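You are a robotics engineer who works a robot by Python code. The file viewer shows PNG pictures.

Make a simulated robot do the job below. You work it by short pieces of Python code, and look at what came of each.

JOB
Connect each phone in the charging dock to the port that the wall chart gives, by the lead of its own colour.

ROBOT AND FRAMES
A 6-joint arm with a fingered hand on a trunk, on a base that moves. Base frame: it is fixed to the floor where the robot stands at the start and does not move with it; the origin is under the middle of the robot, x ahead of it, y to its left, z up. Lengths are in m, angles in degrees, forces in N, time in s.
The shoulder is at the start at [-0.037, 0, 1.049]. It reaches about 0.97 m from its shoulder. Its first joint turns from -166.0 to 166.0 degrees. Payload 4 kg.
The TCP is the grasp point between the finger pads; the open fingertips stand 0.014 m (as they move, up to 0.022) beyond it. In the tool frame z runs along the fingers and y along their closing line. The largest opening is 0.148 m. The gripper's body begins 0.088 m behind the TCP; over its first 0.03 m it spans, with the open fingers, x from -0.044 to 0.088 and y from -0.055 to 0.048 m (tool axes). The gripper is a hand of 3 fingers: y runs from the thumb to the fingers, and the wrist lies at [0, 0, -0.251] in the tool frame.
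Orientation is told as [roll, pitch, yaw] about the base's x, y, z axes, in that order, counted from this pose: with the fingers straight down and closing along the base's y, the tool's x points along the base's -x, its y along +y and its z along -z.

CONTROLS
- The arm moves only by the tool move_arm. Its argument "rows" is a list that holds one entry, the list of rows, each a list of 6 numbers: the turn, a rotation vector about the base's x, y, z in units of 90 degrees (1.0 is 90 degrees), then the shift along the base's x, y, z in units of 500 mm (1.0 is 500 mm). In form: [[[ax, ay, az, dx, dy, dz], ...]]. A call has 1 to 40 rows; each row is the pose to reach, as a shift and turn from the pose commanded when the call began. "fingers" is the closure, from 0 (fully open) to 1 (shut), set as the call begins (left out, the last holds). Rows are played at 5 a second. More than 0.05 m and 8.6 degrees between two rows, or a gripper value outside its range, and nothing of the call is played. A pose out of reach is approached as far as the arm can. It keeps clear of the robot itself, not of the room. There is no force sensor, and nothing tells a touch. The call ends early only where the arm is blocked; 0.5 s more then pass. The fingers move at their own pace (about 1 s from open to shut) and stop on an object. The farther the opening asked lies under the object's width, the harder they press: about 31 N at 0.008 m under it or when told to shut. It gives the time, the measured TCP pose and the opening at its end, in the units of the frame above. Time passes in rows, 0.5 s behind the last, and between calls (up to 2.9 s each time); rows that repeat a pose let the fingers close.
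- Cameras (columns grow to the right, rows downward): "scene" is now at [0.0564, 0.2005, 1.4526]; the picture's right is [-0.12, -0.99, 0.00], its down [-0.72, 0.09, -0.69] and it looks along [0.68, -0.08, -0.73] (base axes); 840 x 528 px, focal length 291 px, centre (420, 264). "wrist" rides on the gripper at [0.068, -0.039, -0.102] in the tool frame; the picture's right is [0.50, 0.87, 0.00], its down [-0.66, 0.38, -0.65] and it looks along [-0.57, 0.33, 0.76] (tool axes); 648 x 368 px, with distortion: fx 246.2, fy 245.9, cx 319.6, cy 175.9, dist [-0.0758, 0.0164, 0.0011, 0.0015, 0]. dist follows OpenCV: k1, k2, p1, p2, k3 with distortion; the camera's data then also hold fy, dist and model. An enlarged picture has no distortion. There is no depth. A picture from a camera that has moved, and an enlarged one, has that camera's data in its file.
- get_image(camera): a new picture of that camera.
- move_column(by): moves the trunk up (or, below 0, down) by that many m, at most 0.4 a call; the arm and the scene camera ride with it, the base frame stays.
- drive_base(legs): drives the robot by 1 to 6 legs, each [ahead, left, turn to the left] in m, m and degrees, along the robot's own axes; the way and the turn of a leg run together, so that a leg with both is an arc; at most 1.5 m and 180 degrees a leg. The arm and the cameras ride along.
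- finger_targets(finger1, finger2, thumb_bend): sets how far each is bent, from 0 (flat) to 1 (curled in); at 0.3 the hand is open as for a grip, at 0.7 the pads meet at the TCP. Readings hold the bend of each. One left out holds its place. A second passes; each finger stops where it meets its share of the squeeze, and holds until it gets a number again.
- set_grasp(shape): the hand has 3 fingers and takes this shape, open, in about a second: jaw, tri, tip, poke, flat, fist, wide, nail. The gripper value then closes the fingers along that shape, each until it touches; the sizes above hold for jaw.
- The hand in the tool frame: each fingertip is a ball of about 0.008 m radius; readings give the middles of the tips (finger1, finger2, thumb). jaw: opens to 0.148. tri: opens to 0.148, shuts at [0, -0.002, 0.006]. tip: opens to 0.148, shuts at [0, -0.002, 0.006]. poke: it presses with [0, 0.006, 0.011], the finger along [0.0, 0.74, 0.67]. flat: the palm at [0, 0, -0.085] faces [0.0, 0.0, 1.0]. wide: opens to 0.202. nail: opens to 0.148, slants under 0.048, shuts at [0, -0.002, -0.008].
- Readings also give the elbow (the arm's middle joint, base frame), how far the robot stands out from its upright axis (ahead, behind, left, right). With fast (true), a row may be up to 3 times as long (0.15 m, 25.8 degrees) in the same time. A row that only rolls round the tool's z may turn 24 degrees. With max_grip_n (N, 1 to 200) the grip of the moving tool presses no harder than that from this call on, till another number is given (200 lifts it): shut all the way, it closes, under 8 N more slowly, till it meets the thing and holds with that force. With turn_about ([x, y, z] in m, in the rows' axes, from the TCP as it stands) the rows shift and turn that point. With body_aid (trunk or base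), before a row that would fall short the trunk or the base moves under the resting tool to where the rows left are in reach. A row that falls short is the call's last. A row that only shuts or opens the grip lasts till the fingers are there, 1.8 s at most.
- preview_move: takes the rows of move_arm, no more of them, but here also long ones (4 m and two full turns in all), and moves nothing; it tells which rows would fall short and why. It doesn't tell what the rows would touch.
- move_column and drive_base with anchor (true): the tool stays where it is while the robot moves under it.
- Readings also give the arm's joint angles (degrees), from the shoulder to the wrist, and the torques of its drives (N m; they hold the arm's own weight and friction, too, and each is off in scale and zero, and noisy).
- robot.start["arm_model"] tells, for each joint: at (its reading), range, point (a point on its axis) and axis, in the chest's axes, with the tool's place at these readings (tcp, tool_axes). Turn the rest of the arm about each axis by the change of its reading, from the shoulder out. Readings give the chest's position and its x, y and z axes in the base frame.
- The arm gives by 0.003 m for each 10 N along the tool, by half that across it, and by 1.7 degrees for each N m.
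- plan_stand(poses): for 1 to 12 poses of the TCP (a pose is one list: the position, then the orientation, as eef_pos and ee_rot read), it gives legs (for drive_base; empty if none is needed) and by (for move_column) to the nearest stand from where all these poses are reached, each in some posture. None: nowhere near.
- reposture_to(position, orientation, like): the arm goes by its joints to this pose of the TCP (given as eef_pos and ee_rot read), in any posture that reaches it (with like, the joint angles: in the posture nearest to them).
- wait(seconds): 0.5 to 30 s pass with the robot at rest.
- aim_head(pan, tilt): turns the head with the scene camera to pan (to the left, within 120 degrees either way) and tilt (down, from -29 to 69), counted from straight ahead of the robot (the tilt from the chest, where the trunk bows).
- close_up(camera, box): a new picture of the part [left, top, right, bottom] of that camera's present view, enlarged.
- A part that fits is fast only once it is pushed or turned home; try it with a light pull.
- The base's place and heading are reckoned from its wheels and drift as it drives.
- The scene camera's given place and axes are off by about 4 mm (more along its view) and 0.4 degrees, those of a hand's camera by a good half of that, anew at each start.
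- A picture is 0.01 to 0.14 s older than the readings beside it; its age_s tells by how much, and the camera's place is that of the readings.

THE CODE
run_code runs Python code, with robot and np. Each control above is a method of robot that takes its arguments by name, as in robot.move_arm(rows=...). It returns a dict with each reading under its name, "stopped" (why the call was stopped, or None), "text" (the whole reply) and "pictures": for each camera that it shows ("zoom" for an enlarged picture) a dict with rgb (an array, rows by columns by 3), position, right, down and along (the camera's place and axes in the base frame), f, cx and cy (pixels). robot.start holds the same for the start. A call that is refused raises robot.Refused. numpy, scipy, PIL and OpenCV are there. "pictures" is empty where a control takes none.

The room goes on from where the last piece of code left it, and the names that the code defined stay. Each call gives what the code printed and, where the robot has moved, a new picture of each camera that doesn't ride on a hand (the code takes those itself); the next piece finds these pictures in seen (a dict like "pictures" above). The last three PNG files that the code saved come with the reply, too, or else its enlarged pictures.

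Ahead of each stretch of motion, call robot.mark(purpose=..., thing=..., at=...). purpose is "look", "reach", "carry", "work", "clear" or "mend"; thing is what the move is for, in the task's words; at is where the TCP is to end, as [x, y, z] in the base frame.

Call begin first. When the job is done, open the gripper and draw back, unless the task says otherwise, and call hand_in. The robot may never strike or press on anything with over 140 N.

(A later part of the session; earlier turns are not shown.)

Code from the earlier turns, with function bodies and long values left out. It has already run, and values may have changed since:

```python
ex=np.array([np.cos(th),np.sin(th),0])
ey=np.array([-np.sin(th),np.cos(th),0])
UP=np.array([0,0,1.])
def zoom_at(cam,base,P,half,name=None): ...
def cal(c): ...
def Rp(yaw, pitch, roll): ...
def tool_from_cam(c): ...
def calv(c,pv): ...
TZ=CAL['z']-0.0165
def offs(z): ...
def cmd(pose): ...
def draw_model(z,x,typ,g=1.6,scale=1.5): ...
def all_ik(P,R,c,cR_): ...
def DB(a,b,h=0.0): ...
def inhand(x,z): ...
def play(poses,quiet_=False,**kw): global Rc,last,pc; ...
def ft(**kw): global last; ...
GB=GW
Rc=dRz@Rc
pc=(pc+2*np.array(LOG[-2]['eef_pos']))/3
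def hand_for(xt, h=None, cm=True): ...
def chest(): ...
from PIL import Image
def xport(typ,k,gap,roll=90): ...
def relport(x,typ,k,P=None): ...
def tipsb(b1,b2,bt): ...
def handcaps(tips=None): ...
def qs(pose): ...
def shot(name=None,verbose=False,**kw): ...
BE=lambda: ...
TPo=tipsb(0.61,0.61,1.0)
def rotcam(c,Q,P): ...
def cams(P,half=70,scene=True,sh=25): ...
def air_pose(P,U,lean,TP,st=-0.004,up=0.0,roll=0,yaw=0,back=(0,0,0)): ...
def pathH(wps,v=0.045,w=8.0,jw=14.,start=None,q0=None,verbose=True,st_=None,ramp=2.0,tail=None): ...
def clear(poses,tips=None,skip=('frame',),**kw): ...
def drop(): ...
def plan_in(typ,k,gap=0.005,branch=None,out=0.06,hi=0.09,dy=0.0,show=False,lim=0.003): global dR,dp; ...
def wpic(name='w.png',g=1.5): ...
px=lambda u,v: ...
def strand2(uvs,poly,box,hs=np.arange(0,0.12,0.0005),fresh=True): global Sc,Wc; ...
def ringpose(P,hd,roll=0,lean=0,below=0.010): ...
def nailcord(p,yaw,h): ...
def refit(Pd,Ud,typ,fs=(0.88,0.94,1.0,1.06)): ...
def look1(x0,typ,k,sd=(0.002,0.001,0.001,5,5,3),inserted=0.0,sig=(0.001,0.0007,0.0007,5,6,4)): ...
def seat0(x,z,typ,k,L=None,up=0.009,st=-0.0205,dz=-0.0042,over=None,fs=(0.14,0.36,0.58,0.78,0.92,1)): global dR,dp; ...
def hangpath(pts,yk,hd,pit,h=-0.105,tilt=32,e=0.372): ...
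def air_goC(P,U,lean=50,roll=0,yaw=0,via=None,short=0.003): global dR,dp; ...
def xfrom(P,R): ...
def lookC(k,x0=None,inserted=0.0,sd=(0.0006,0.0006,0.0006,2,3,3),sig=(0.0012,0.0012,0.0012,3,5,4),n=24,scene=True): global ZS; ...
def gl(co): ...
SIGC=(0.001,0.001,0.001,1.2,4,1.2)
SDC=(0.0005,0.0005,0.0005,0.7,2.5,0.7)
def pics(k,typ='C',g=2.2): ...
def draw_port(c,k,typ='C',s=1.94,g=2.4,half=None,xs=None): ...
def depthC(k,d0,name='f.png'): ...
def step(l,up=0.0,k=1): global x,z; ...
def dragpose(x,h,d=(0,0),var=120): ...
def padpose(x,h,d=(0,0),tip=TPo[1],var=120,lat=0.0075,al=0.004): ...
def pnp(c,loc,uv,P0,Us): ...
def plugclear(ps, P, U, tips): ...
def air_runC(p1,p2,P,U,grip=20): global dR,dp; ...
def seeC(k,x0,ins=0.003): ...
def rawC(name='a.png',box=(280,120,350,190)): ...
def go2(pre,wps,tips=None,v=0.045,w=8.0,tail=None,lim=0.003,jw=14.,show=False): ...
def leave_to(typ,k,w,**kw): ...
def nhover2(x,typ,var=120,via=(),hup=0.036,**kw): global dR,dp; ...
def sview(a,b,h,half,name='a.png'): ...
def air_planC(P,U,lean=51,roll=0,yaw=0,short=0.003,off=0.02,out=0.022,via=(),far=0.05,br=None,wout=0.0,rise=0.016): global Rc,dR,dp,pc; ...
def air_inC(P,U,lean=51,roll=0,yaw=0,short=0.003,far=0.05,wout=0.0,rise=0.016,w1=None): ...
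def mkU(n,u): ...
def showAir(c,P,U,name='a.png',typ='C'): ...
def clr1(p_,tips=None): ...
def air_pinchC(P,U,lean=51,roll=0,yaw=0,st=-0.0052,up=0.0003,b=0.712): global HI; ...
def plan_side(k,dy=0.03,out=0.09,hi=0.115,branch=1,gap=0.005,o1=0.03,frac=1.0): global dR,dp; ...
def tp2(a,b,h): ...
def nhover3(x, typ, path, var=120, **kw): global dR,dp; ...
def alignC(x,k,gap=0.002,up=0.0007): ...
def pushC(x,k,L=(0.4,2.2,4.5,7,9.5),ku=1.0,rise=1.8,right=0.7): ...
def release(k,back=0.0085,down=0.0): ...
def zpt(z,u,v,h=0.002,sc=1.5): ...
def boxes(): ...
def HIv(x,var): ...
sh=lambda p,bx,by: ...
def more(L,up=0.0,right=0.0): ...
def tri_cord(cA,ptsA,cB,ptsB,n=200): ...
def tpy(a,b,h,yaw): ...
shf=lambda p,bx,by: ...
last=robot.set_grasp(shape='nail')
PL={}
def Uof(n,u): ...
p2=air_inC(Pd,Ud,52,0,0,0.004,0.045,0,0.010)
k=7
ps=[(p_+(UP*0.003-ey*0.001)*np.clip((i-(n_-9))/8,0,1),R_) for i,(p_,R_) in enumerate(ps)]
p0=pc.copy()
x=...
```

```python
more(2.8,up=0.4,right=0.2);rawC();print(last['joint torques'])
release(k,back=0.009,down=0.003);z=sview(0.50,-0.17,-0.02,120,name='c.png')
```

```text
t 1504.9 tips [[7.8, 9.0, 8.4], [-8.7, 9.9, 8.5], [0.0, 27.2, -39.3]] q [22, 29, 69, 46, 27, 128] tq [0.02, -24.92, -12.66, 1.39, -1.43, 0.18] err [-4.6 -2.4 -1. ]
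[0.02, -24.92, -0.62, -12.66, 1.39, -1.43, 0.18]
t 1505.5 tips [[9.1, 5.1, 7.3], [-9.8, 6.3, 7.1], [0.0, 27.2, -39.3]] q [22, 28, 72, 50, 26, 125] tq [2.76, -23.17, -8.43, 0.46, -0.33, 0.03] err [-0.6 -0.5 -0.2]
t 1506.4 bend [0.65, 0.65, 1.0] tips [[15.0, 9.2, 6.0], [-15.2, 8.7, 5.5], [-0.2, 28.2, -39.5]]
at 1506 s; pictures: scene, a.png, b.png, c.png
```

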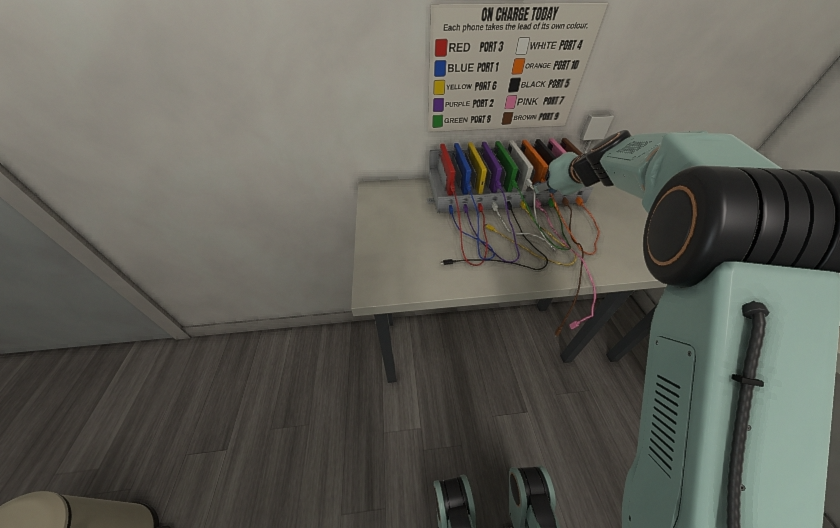

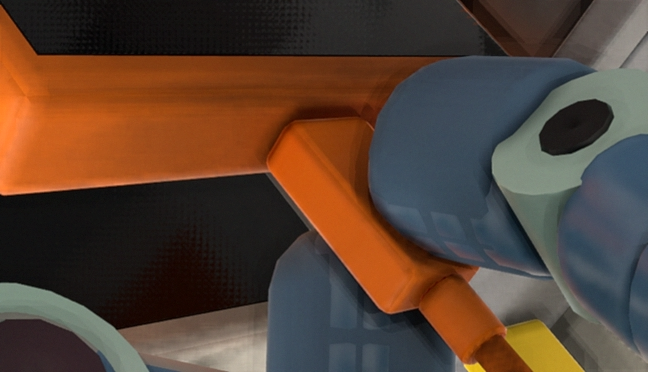

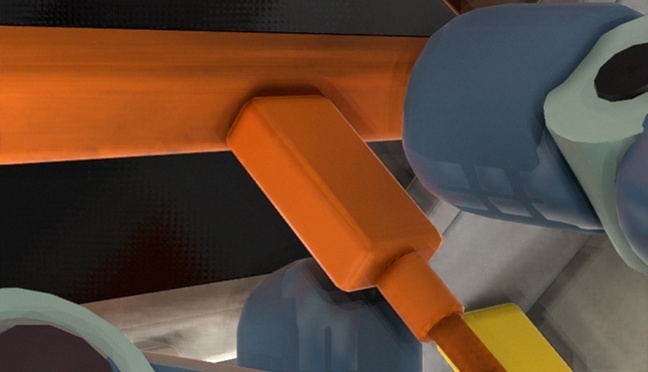

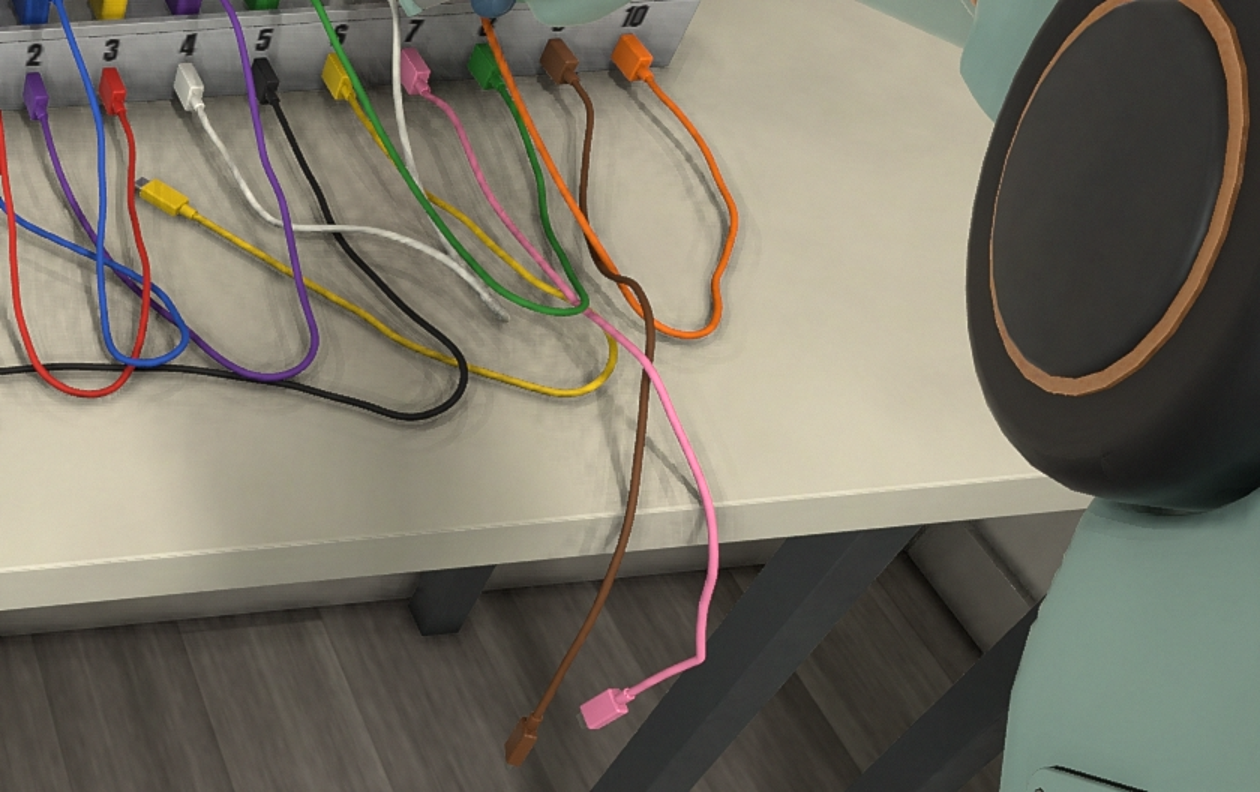

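```python
CUR='pink'
def rebase(P,U): return P,U
Pp,Up=DB(0.4047,-0.1571,-0.139),Uof((0.18,0.19,-0.96),(-0.98,0,-0.18))
Pb,Ub=DB(0.3874,-0.1051,-0.1287),Uof((-0.13,0.04,-0.99),(-0.93,0.34,0.14))
Sc=cal(robot.get_image(camera='scene')['pictures']['scene']);zs_=cal(zoom_at('scene',Sc,Pp,25));Image.fromarray(draw_model(rotcam(zs_,Up.T,Pp),np.r_[Pp,0,0,90],'C',1.5)).save('f.png')
def cordclear(ps,K,tips):
    C=handcaps(tips);t=np.linspace(0,1,7)[:,None];pts=np.vstack([a+(b-a)*t for _,a,b,r in C]);rad=np.repeat([c[3] for c in C],7)
    K=np.array([DB(*(np.array(p)*1e-3)) for p in K]);K=np.vstack([np.linspace(a,b,12) for a,b in zip(K,K[1:])])
    return [round(float((np.linalg.norm((p+pts@R.T)[:,None]-K[None],axis=2)-rad[:,None]-0.002).min()*1e3)) for p,R in ps]
KB=[(500,-155,35),(420,-112,2),(400,-110,-40),(387,-105,-145)];KP=[(490,-145,30),(420,-150,2),(400,-160,-35),(392,-168,-85),(404,-157,-139),(407,-154,-155)]
dp,dR=np.array([0,0,0.0015]),np.eye(3);TPc=tipsb(0.681,0.681,1);tn=np.array(last['fingertips'])
w1=cmd(air_pose(Pp,Up,52,TPc,back=(-0.008,0,0.045)));q1=[np.array(q,float) for q in all_ik(*w1,*chest()) if q[4]<0][0];print(np.round(q1),np.round(BE()@(w1[0]+w1[1]@GB-[0,0,TZ])*1e3))
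ps=leave_to('C',7,[DB(0.56,-0.15,0.135),DB(0.40,-0.175,0.075),DB(0.335,-0.175,-0.03),w1+(q1,)],lim=0.0015,show=True)
print(cordclear(ps,KB,tn));print(cordclear(ps,KP,tn));print(len(ps),pathH.q[:,2].max())
p2=air_inC(Pp,Up,52,0,0,0.004,0.045,0,0.008,w1);print(cordclear(p2,KB,TPo),cordclear(p2,KP,TPo))
```

```text
[ 51.  30. 134. -69. -56.  29.] [ 360. -160. -132.]
rows 25 way [[24, 23, 77, 51, 27, 123], [51, 30, 134, -69, -56, 29]] J2min -8 J3 77 148 |J5|min 0
clearance {'C6r': (6.9, 'F2m', 0), 'C7': (5.2, 'F2tip', 0), 'C7r': (4.2, 'F2tip', 0)}
[ 675. -140.  122.] [ 0.77 -0.04 -0.64] [ 23.  22.  79.  49.  25. 122.]
[ 638. -139.  134.] [ 0.75 -0.14 -0.65] [ 23.  15.  88.  40.  19. 115.]
[ 601. -140.  141.] [ 0.74 -0.22 -0.64] [ 22.   9.  97.  31.  13. 108.]
[ 564. -142.  142.] [ 0.73 -0.29 -0.62] [ 22.   4. 105.  23.   7. 101.]
[ 525. -146.  136.] [ 0.73 -0.34 -0.59] [ 22.  -1. 114.  14.   1.  94.]
[ 483. -152.  122.] [ 0.73 -0.38 -0.57] [ 24.  -4. 122.   5.  -5.  87.]
[ 442. -159.  103.] [ 0.73 -0.4  -0.56] [ 27.  -7. 130.  -5. -12.  79.]
[ 404. -165.   79.] [ 0.73 -0.4  -0.56] [ 31.  -8. 138. -15. -19.  72.]
[ 369. -167.   48.] [ 0.73 -0.37 -0.57] [ 36.  -7. 144. -25. -26.  63.]
[ 335. -168.   -1.] [ 0.72 -0.3  -0.63] [ 42.  -1. 148. -37. -34.  54.]
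[ 327. -169.  -52.] [ 0.72 -0.17 -0.67] [ 47.   9. 146. -50. -43.  44.]
[ 335. -164. -101.] [ 0.74  0.01 -0.67] [ 50.  21. 140. -61. -51.  35.]
[ 350. -160. -135.] [ 0.75  0.15 -0.65] [ 51.  30. 134. -69. -56.  29.]
Traceback (most recent call last):
  File "code787", line 13, in <module>
    ps=leave_to('C',7,[DB(0.56,-0.15,0.135),DB(0.40,-0.175,0.075),DB(0.335,-0.175,-0.03),w1+(q1,)],lim=0.0015,show=True)
  File "code675", line 16, in leave_to
    def leave_to(typ,k,w,**kw): return go2(leave(typ,k),w,**kw)
                                       ~~~^^^^^^^^^^^^^^^^^^^^^
  File "code675", line 14, in go2
    if 'every row' not in t: raise RuntimeError('preview: '+t[:300])
                             ^^^^^^^^^^^^^^^^^^^^^^^^^^^^^^^^^^^^^^^
RuntimeError: preview: would fall short: row 22, 23 (row 22: joint 3 at its end (1 is at the shoulder); short by 0.012 m and 3.0 degrees; another posture of the arm reaches the last pose; with body_aid the robot looks for a place from which the rows are in reach)
fingertips at the last pose, as now bent (base frame): [[0.
at 1506 s; pictures: scene, f.png
```

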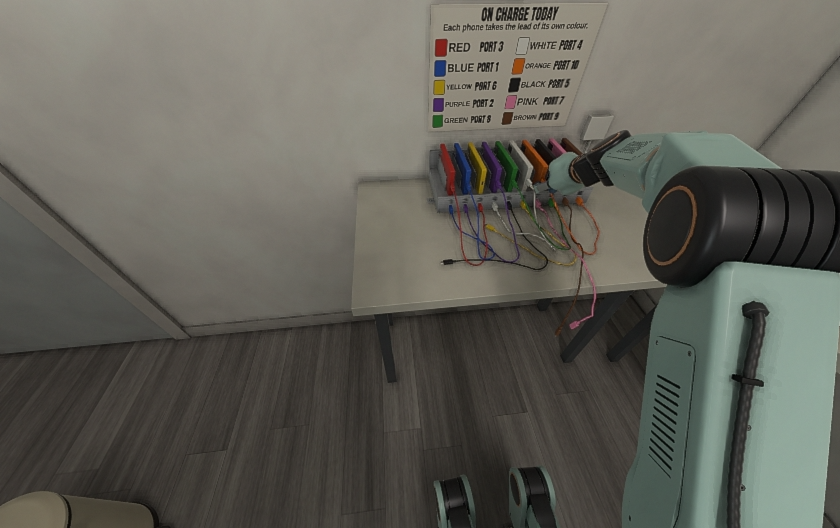

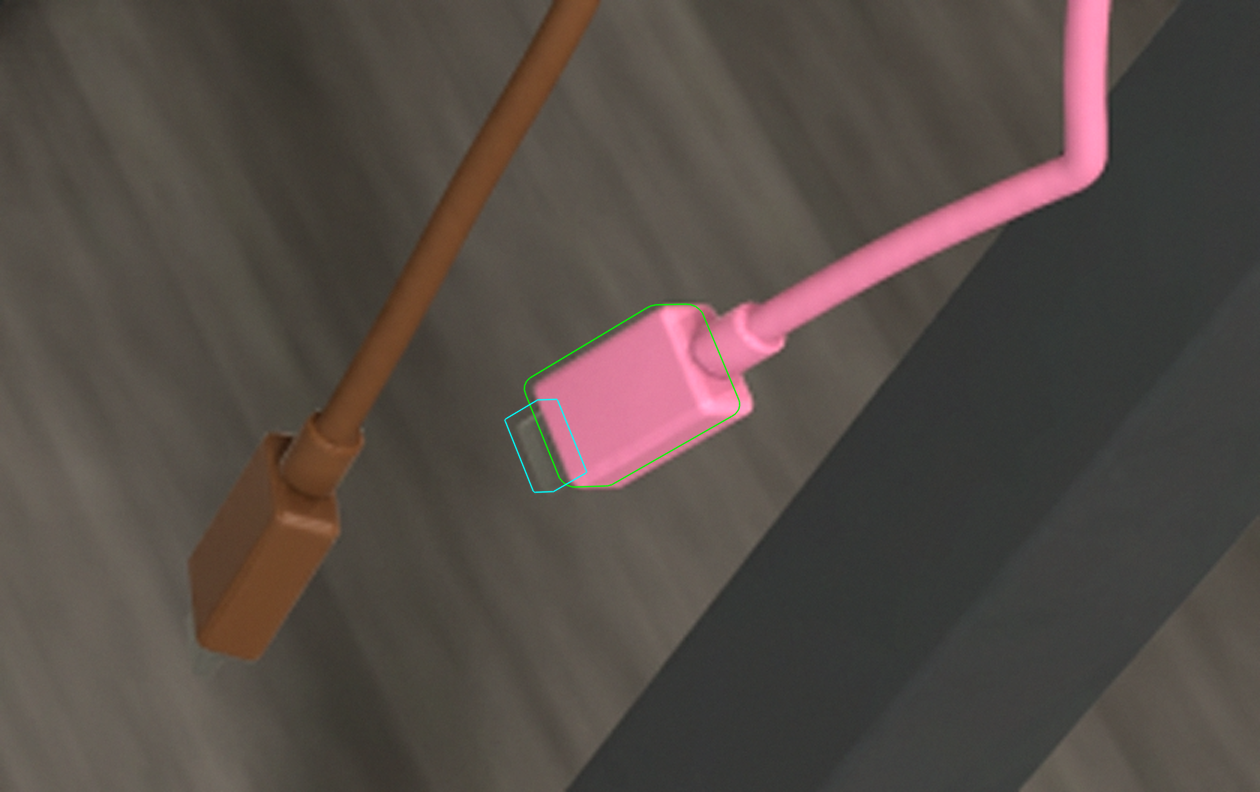

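```python
for via in [[(0.56,-0.16,0.135),(0.41,-0.215,0.08),(0.35,-0.22,-0.02)],[(0.56,-0.16,0.135),(0.41,-0.205,0.08),(0.352,-0.205,-0.02)]]:
    try:
        ps=leave_to('C',7,[DB(*v) for v in via]+[w1+(q1,)],lim=0.0015)
        print(cordclear(ps,KB,tn)[-12:]);print(cordclear(ps,KP,tn)[-12:]);print(len(ps),pathH.q[:,2].max());clear(ps[8:],tn,start=ps[7],lim=0.04);PL[str(via)]=ps
    except Exception as e: print(str(e)[:200])
p2=air_inC(Pp,Up,52,0,0,0.004,0.045,0,0.008,w1);print(cordclear(p2,KB,TPo),cordclear(p2,KP,TPo))
```

```text
rows 25 way [[24, 23, 77, 51, 27, 123], [51, 30, 134, -69, -56, 29]] J2min -4 J3 77 142 |J5|min 0
clearance {'C6r': (7.1, 'F2m', 0), 'C7': (5.2, 'F2tip', 0), 'C7r': (4.1, 'F2tip', 0)}
[88, 89, 90, 94, 95, 92, 85, 75, 66, 54, 41, 35]
[83, 77, 74, 74, 67, 58, 47, 40, 33, 30, 32, 33]
28 142.02335803319576
clearance all > 40 mm
rows 25 way [[24, 23, 77, 51, 27, 123], [51, 30, 134, -69, -56, 29]] J2min -5 J3 77 143 |J5|min 0
clearance {'C6r': (7.1, 'F2m', 0), 'C7': (5.1, 'F2tip', 0), 'C7r': (4.0, 'F2tip', 0)}
[87, 86, 85, 87, 85, 80, 74, 66, 58, 50, 40, 35]
[83, 77, 74, 67, 59, 50, 41, 35, 30, 28, 32, 33]
28 143.08908626034784
clearance all > 40 mm
[31, 21, 13, 7, 4] [(20, ''), (20, ''), (20, ''), (20, ''), (20, '')]
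[21, 13, 8, 7] [24, 16, 6, 1]
at 1506 s; pictures: scene
```

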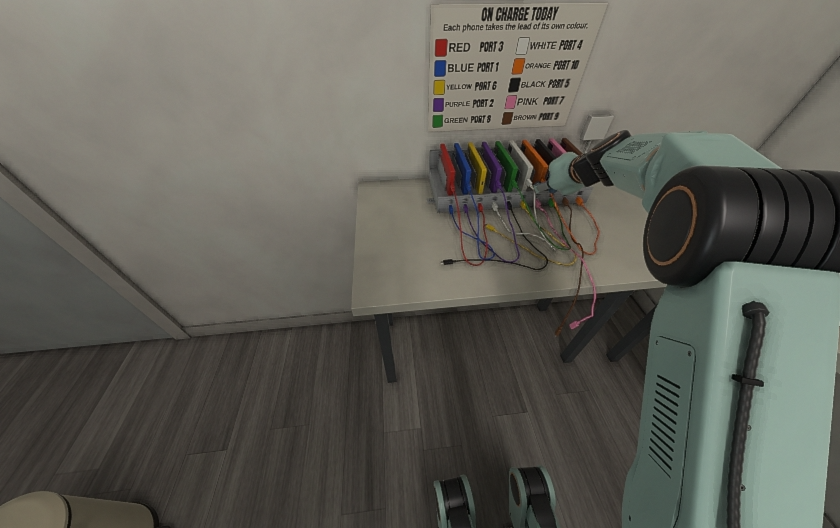

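```python
ps=PL[str([(0.56,-0.16,0.135),(0.41,-0.205,0.08),(0.352,-0.205,-0.02)])]
robot.mark(purpose='clear',thing='orange lead, phone plug',at=ps[7][0].tolist())
robot.mark(purpose='reach',thing='pink lead, hanging phone plug',at=p2[-1][0].tolist())
play(ps,max_grip_n=20);ft(finger1=0.625,finger2=0.625,thumb_bend=1.0)
dp,dR=offs(cams(Pp,scene=False)[0]);print(dp*1e3)
p2=air_inC(Pp,Up,52,0,0,0.005,0.045,0,0.008);play(p2)
Pd,Ud=refit(Pp,Up,'C',fs=(0.95,1.0,1.05));dp,dR=offs(cams(Pd,scene=False)[0]);print(dp*1e3)
```

```text
t 1512.4 tips [[15.0, 9.2, 6.0], [-15.7, 8.5, 6.3], [-0.2, 28.2, -39.5]] q [50, 30, 134, -69, -56, 28] tq [3.24, -16.61, -2.32, 0.41, -0.5, 0.18] err [0.5 0.6 0.2]
t 1513.3 bend [0.62, 0.62, 1.0] tips [[20.1, 12.5, 6.6], [-19.7, 10.9, 5.7], [-0.2, 28.2, -39.5]] 
no ports in view
[-1.3697 -0.2461  1.4729]
[31, 22, 13, 7, 6] [(20, ''), (20, ''), (20, ''), (20, ''), (20, '')]
t 1514.4 tips [[20.1, 12.5, 6.6], [-19.7, 10.9, 5.7], [-0.2, 28.2, -39.5]] q [46, 30, 129, -66, -53, 32] tq [3.82, -17.74, -2.45, 0.47, -0.6, 0.08] err [-0.4  1.3  0.5]
no ports in view
[126, 124, 124]
fitJ C [ 401.82 -158.3  -136.88] [-27.6  -0.   90. ] inl ['153/158'] sd [0.19 0.21 0.31] [0.3 0.5 0.4]
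  plug frame: L [ -5.6   0.5 -17. ] R [-5.5 -0.6 22.8] heights L,R [-136.4 -137.5] hand [ 0.6 51.3 -1.1]
air [ 401.8 -158.3 -136.9] nose [ 0.17  0.2  -0.97] up [-0.99  0.02 -0.17] tips [[-5.5, -22.8, -0.6], [-5.6, 17.0, 0.5], [-51.5, -2.6, 15.6]] hand [ 0.6 51.3 -1.1]
no ports in view
[ 1.529  -0.6882  0.5035]
at 1514 s; pictures: scene, f.png, w.png
```

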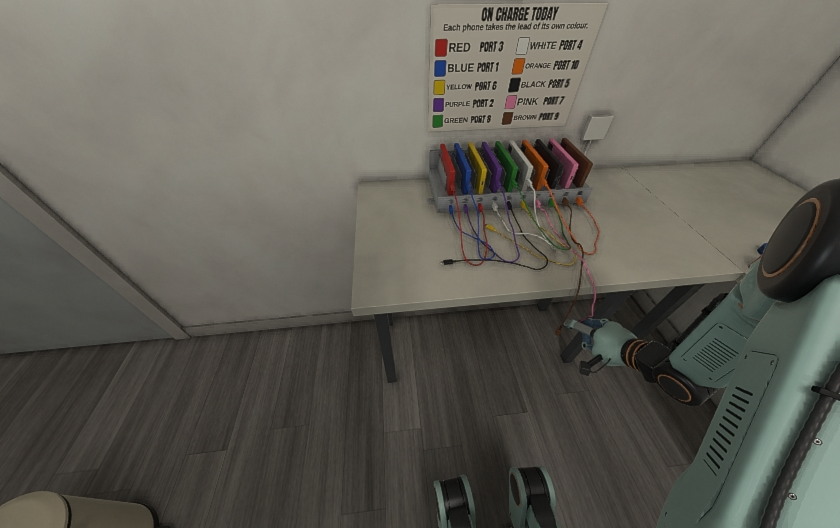

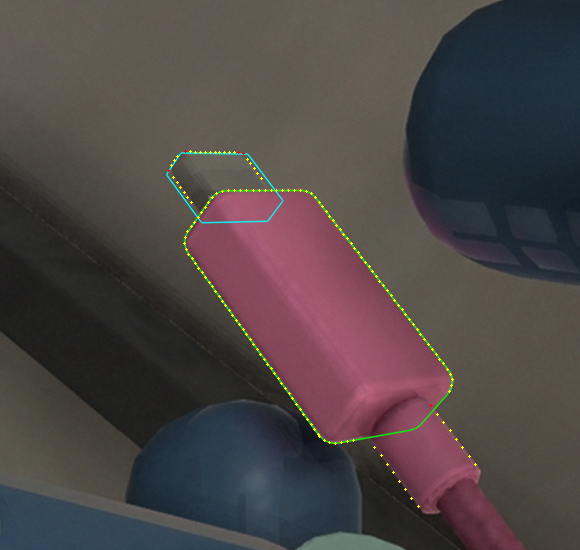

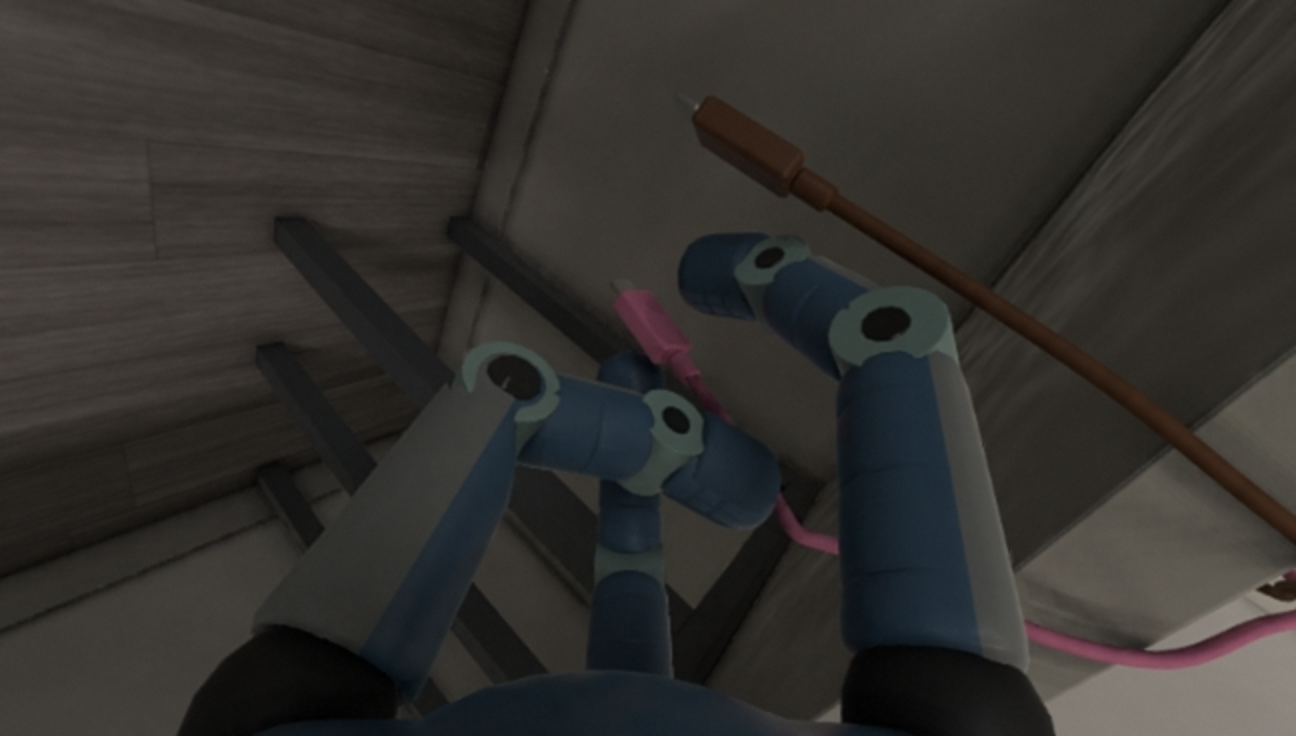

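```python
Pd,Ud=air_pinchC(Pd,Ud,lean=52,up=0.0013)
k=9;print(qs(hand_for(xport('C',k,-0.016))))
ps=plan_in('C',k,dy=-0.05,branch=-1,hi=0.125,show=True,lim=0.002)
if ps: print(cordclear(ps,KB,np.array(last['fingertips'])))
```

```text
t 1515.2 tips [[20.1, 12.5, 6.6], [-19.7, 10.9, 5.7], [-0.2, 28.2, -39.5]] q [46, 30, 128, -68, -52, 36] tq [3.59, -17.95, -2.94, 0.31, -0.57, 0.14] err [ 0.7 -0.6  1.2]
t 1516.9 bend [0.69, 0.7, 1.0] tips [[10.2, 3.7, 7.2], [-8.6, 2.4, 6.4], [0.6, 27.8, -39.7]] 
no ports in view
fitJ C [ 404.66 -156.29 -139.57] [-24.7   3.8  91.7] inl ['69/80'] sd [0.69 0.61 0.82] [0.5 0.8 0.9]
  plug frame: L [-6.6  2.2 -7. ] R [-7.9  1.3 11.8] heights L,R [-137.6 -139.1] hand [-0.1 51.8  0. ]
air [ 402.4 -159.7 -141.7] nose [ 0.1   0.15 -0.98] up [-0.99  0.04 -0.1 ] tips [[-7.9, -11.8, 1.3], [-6.6, 7.0, 2.2], [-58.3, 0.9, 14.4]] hand [-3.  48.1 -1.9]
ray fix -3.4; tips at [-5.7 -0.8 -0.8]
[[28, 37, 56, -140, -34, -48], [28, 37, 55, 40, 34, 132]]
branch [29, 33, 63, -136, -32, -53] vert False rows 28 clear 12.0  J3max 134 ok True
branch [29, 33, 63, -136, -32, -53] vert True rows 37 clear 12.0  J3max 134 ok True
[ 390. -162. -130.] [ 0.1   0.12 -0.99] [ 46.  29. 129. -68. -52.  34.]
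[ 375. -173. -112.] [ 0.11 -0.07 -0.99] [ 48.  25. 131. -68. -49.  21.]
[ 362. -186.  -88.] [ 0.14 -0.29 -0.95] [ 50.  21. 133. -69. -47.   7.]
[ 357. -199.  -61.] [ 0.19 -0.47 -0.86] [ 51.  16. 134. -71. -45.  -6.]
[ 353. -212.  -29.] [ 0.27 -0.63 -0.73] [ 53.  11. 134. -73. -42. -18.]
[ 353. -219.    4.] [ 0.37 -0.73 -0.58] [ 53.   6. 133. -76. -40. -28.]
[ 364. -220.   39.] [ 0.48 -0.77 -0.42] [ 53.   2. 132. -79. -38. -37.]
[ 388. -221.   77.] [ 0.61 -0.75 -0.26] [ 51.  -0. 128. -84. -37. -45.]
[ 423. -221.  113.] [ 0.73 -0.67 -0.12] [ 48.  -1. 121. -89. -35. -51.]
[ 466. -221.  133.] [ 0.85 -0.53 -0.03] [ 45.   2. 113. -97. -34. -56.]
[ 516. -221.  132.] [ 0.93 -0.36  0.  ] [  41.    7.  103. -106.  -33.  -59.]
[ 578. -222.  125.] [ 0.98 -0.18  0.01] [  36.   15.   91. -118.  -32.  -61.]
[ 654. -222.  110.] [ 1. -0. -0.] [  31.   25.   74. -129.  -32.  -61.]
[ 694. -222.   92.] [ 1.  0. -0.] [  29.   32.   65. -135.  -32.  -54.]
[16, 23, 32, 41, 50, 59, 67, 77, 85, 94, 101, 106, 107, 108, 109, 110, 110, 109, 106, 102, 98, 99, 101, 111, 126, 128, 129, 130]
at 1517 s; pictures: scene, w.png, f.png
```

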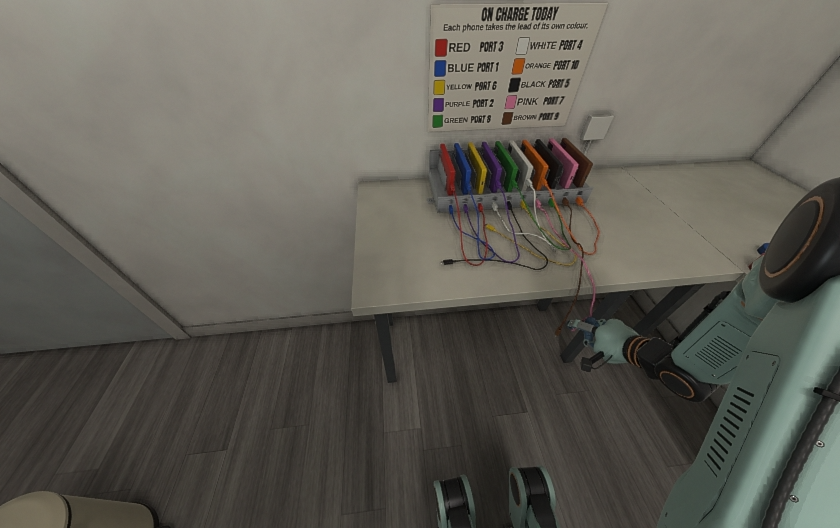

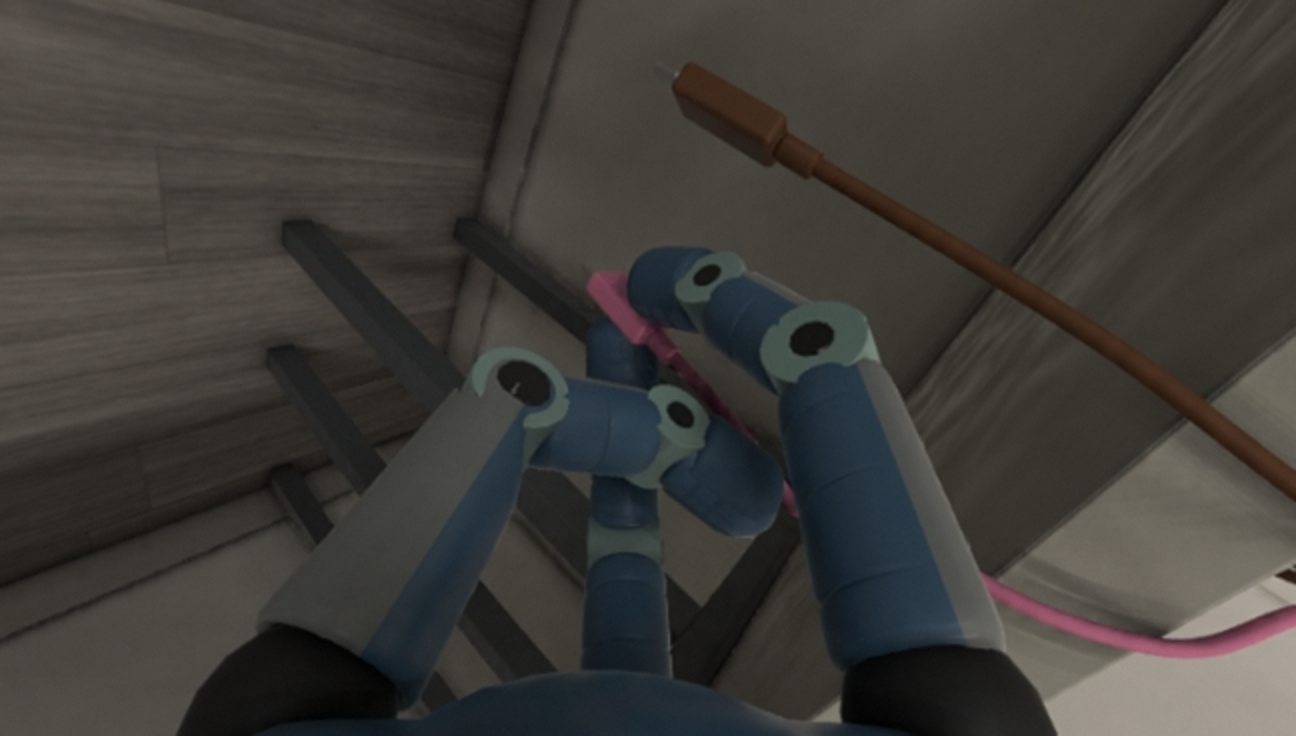

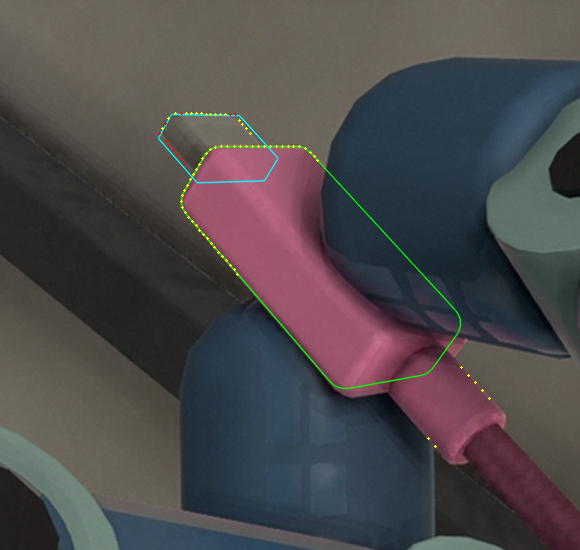

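```python
n_=len(ps);ps=[(p_+(UP*0.002)*np.clip((i-(n_-9))/8,0,1),R_) for i,(p_,R_) in enumerate(ps)]
robot.mark(purpose='carry',thing='pink lead, plug to the pink phone',at=ps[-1][0].tolist());play(ps)
x,z=lookC(k,sig=SIGC,sd=SDC);HI=inhand(x,z)
```

```text
t 1523.1 tips [[10.1, 6.3, 7.0], [-7.0, 5.1, 6.0], [-0.4, 28.7, -41.8]] q [29, 33, 63, -136, -32, -53] tq [3.01, -25.62, -8.45, 0.61, 0.51, 0.05] err [ 1.   0.1 -0.4]
   tieE n 49 (18 horiz) score 0.37 shift [-0.02  0.04]
   tieE n 59 (22 horiz) score 0.33 shift [-0.17 -0.05]
fitJ C [ 711.44 -219.39   84.34] [ 0.1 -0.5 88.6] inl ['50/106', '25/51'] sd [0.08 0.07 0.09] [0.3 0.6 0.8]
  plug frame: L [-9.6 -1.5 -5.4] R [-10.5  -2.9  11.7] heights L,R [82.8 81.8] hand [24.7 48.4 -2.1]
  tip rel port: ahead -1.66 left 2.57 up 1.07 | yaw 0.1 pitch -0.5 roll 88.6
at 1523 s; pictures: scene, w.png, f.png
```

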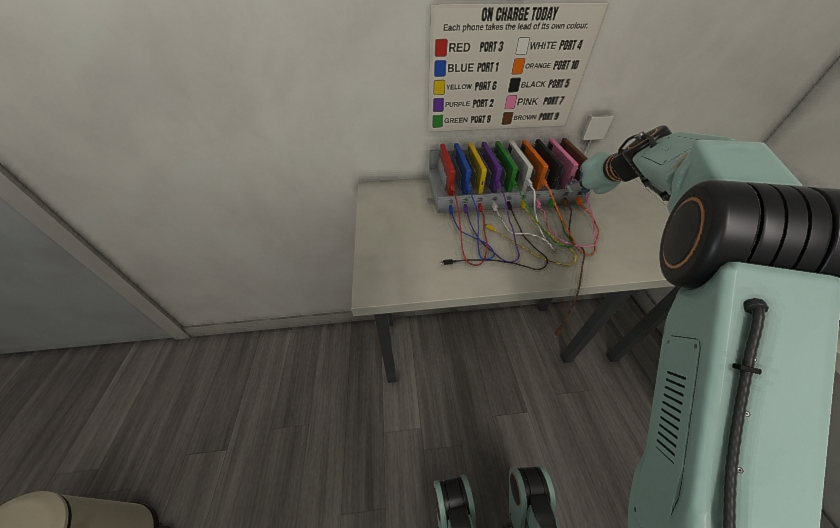

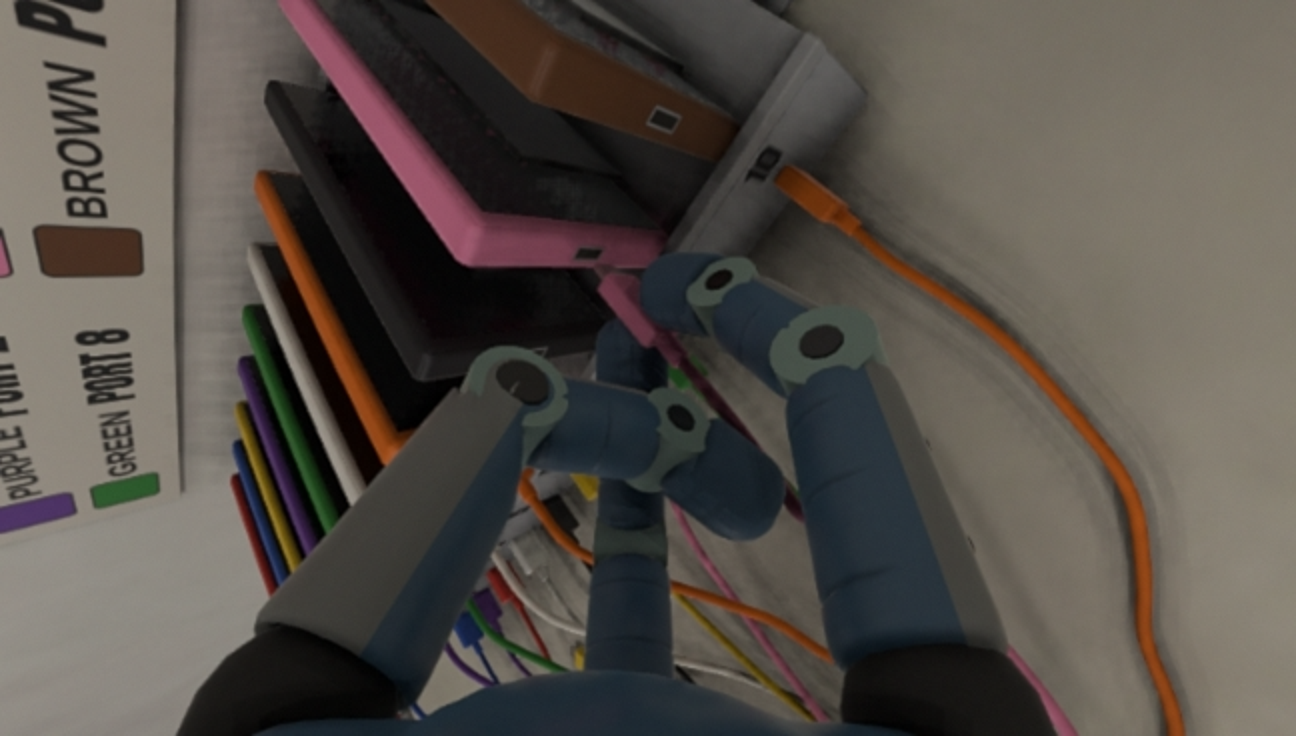

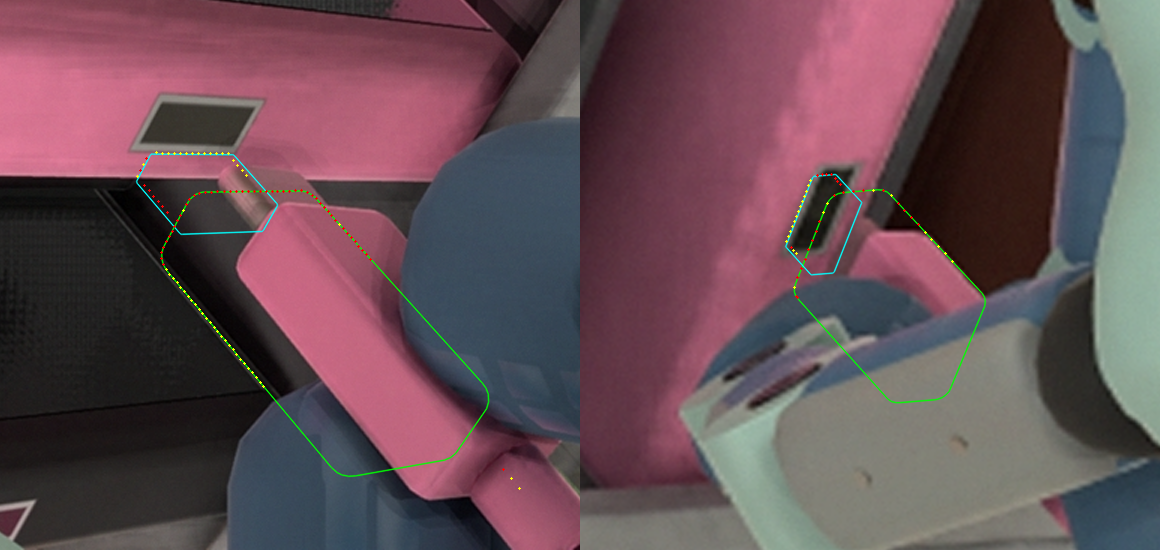

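```python
def x_tips(at=(-0.0057,-0.0008,-0.0005),hd=None):
    W,pv=shot(verbose=False);tp,tR=tool_from_cam(calv(W,pv));F=np.array(last['fingertips']);M=tp+tR@(F[0]+F[1])/2
    x0=xfrom(M,tR@HI[1]);x0[:3]=M-Rp(x0[3],x0[4],0)@np.array(at);return x0
x0=x_tips();relport(x0,'C',k)
x,z=lookC(k,x0=x0,sig=SIGC,sd=SDC);HI=inhand(x,z)
```

```text
tip rel port: ahead -6.05 left 0.17 up -0.45 | yaw 0.1 pitch -0.5 roll 88.6
   tieE n 49 (18 horiz) score 0.37 shift [0.   0.04]
   tieE n 72 (24 horiz) score 0.33 shift [-0.08 -0.04]
fitJ C [ 706.72 -221.99   82.78] [ 0.3 -4.5 91.1] inl ['66/89', '21/31'] sd [0.05 0.11 0.13] [0.4 0.7 0.6]
  plug frame: L [-4.8 -0.6 -8. ] R [-5.8 -1.2  9.1] heights L,R [82.8 81.8] hand [24.7 48.4 -2.1]
  tip rel port: ahead -6.43 left 0.03 up -1.67 | yaw 0.3 pitch -4.5 roll 91.1
at 1523 s; pictures: w.png, f.png
```

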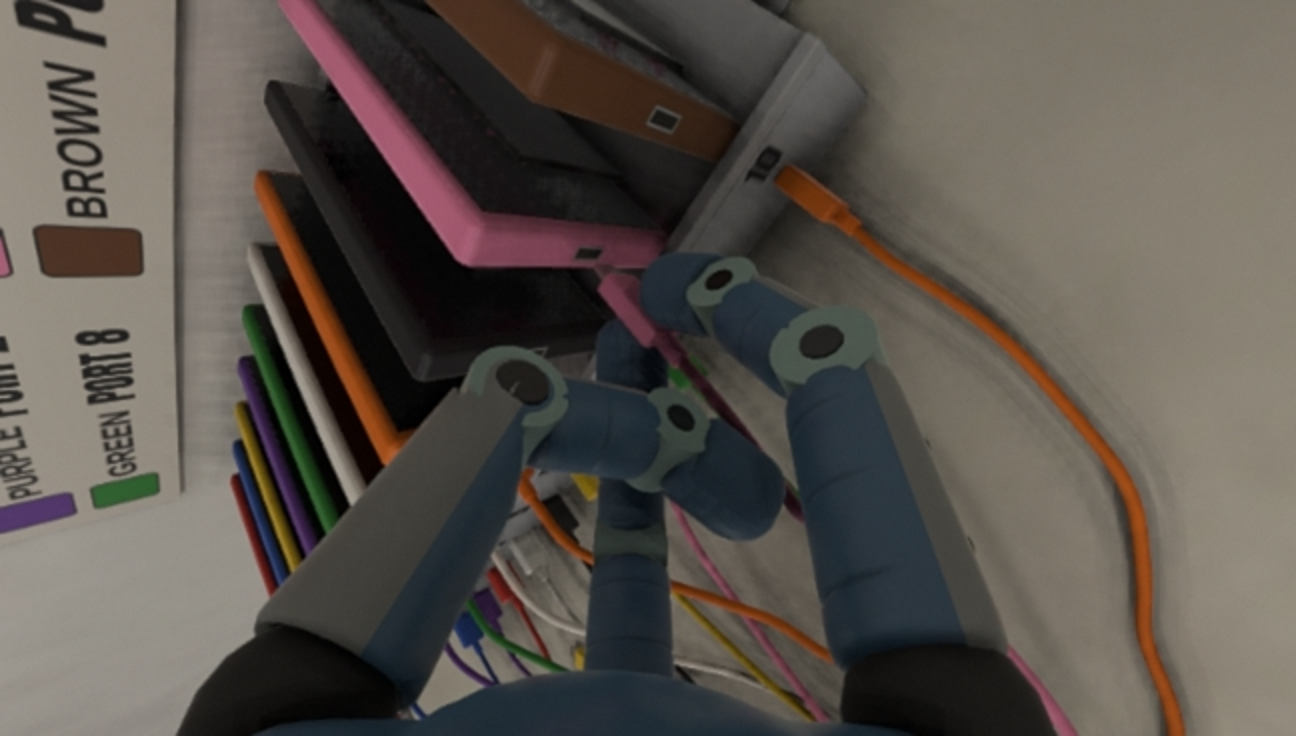

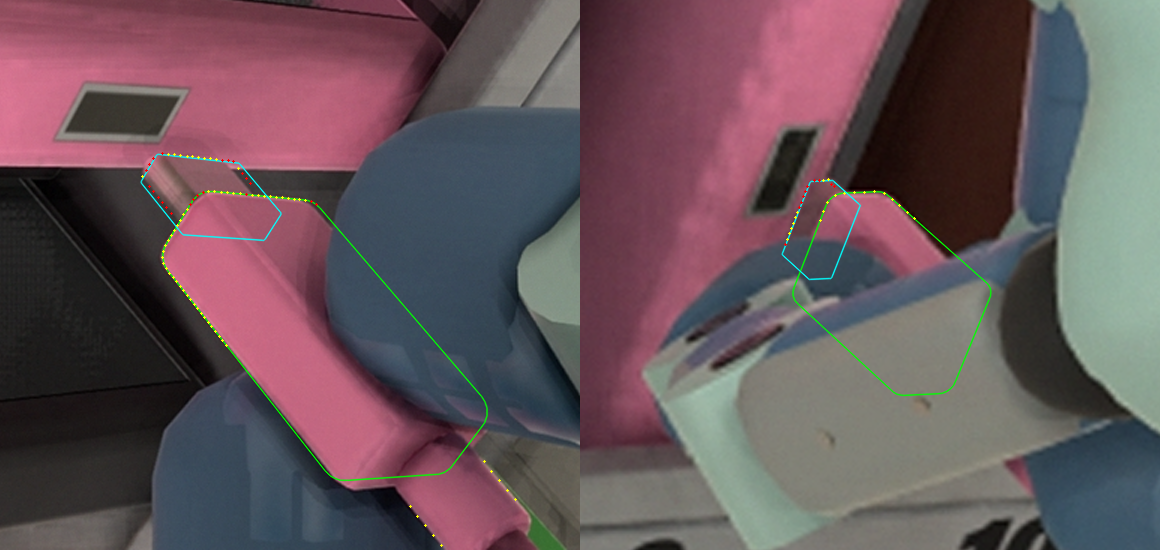

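```python
x,z=lookC(k,x0=x,sig=SIGC,sd=SDC);HI=inhand(x,z);Image.open('f.png').save('b.png')
x,z=alignC(x,k,up=0.0004)
```

```text
tieE n 49 (18 horiz) score 0.37 shift [-0.01  0.06]
   tieE n 72 (24 horiz) score 0.33 shift [-0.07 -0.05]
fitJ C [ 706.72 -221.97   82.79] [ 0.3 -4.3 91.9] inl ['67/88', '22/30'] sd [0.05 0.11 0.13] [0.4 0.7 0.7]
  plug frame: L [-4.8 -0.7 -8. ] R [-5.8 -1.1  9.2] heights L,R [82.7 81.8] hand [24.7 48.4 -2. ]
  tip rel port: ahead -6.44 left 0.04 up -1.61 | yaw 0.3 pitch -4.3 roll 91.9
t 1524.1 tips [[10.1, 6.3, 7.0], [-7.0, 5.1, 6.0], [-0.4, 28.7, -41.8]] q [28, 32, 68, -125, -26, -64] tq [3.22, -25.35, -8.04, 0.45, 0.46, 0.06] err [-0.   0.5 -1.3]
   tieE n 25 (9 horiz) score 0.45 shift [-0.06  0.28]
   tieE n 59 (21 horiz) score 0.42 shift [-0.04  0.1 ]
fitJ C [ 711.07 -221.35   82.2 ] [-1.5  2.2 91.3] inl ['73/87', '38/41'] sd [0.04 0.07 0.08] [0.2 0.5 0.6]
  plug frame: L [-5.2 -0.1 -7.5] R [-5.8 -0.2  9.6] heights L,R [82.1 81.5] hand [23.9 52.7 -3.3]
  tip rel port: ahead -2.05 left 0.12 up -0.25 | yaw -1.5 pitch 2.2 roll 91.3
at 1524 s; pictures: scene, b.png, w.png, f.png
```

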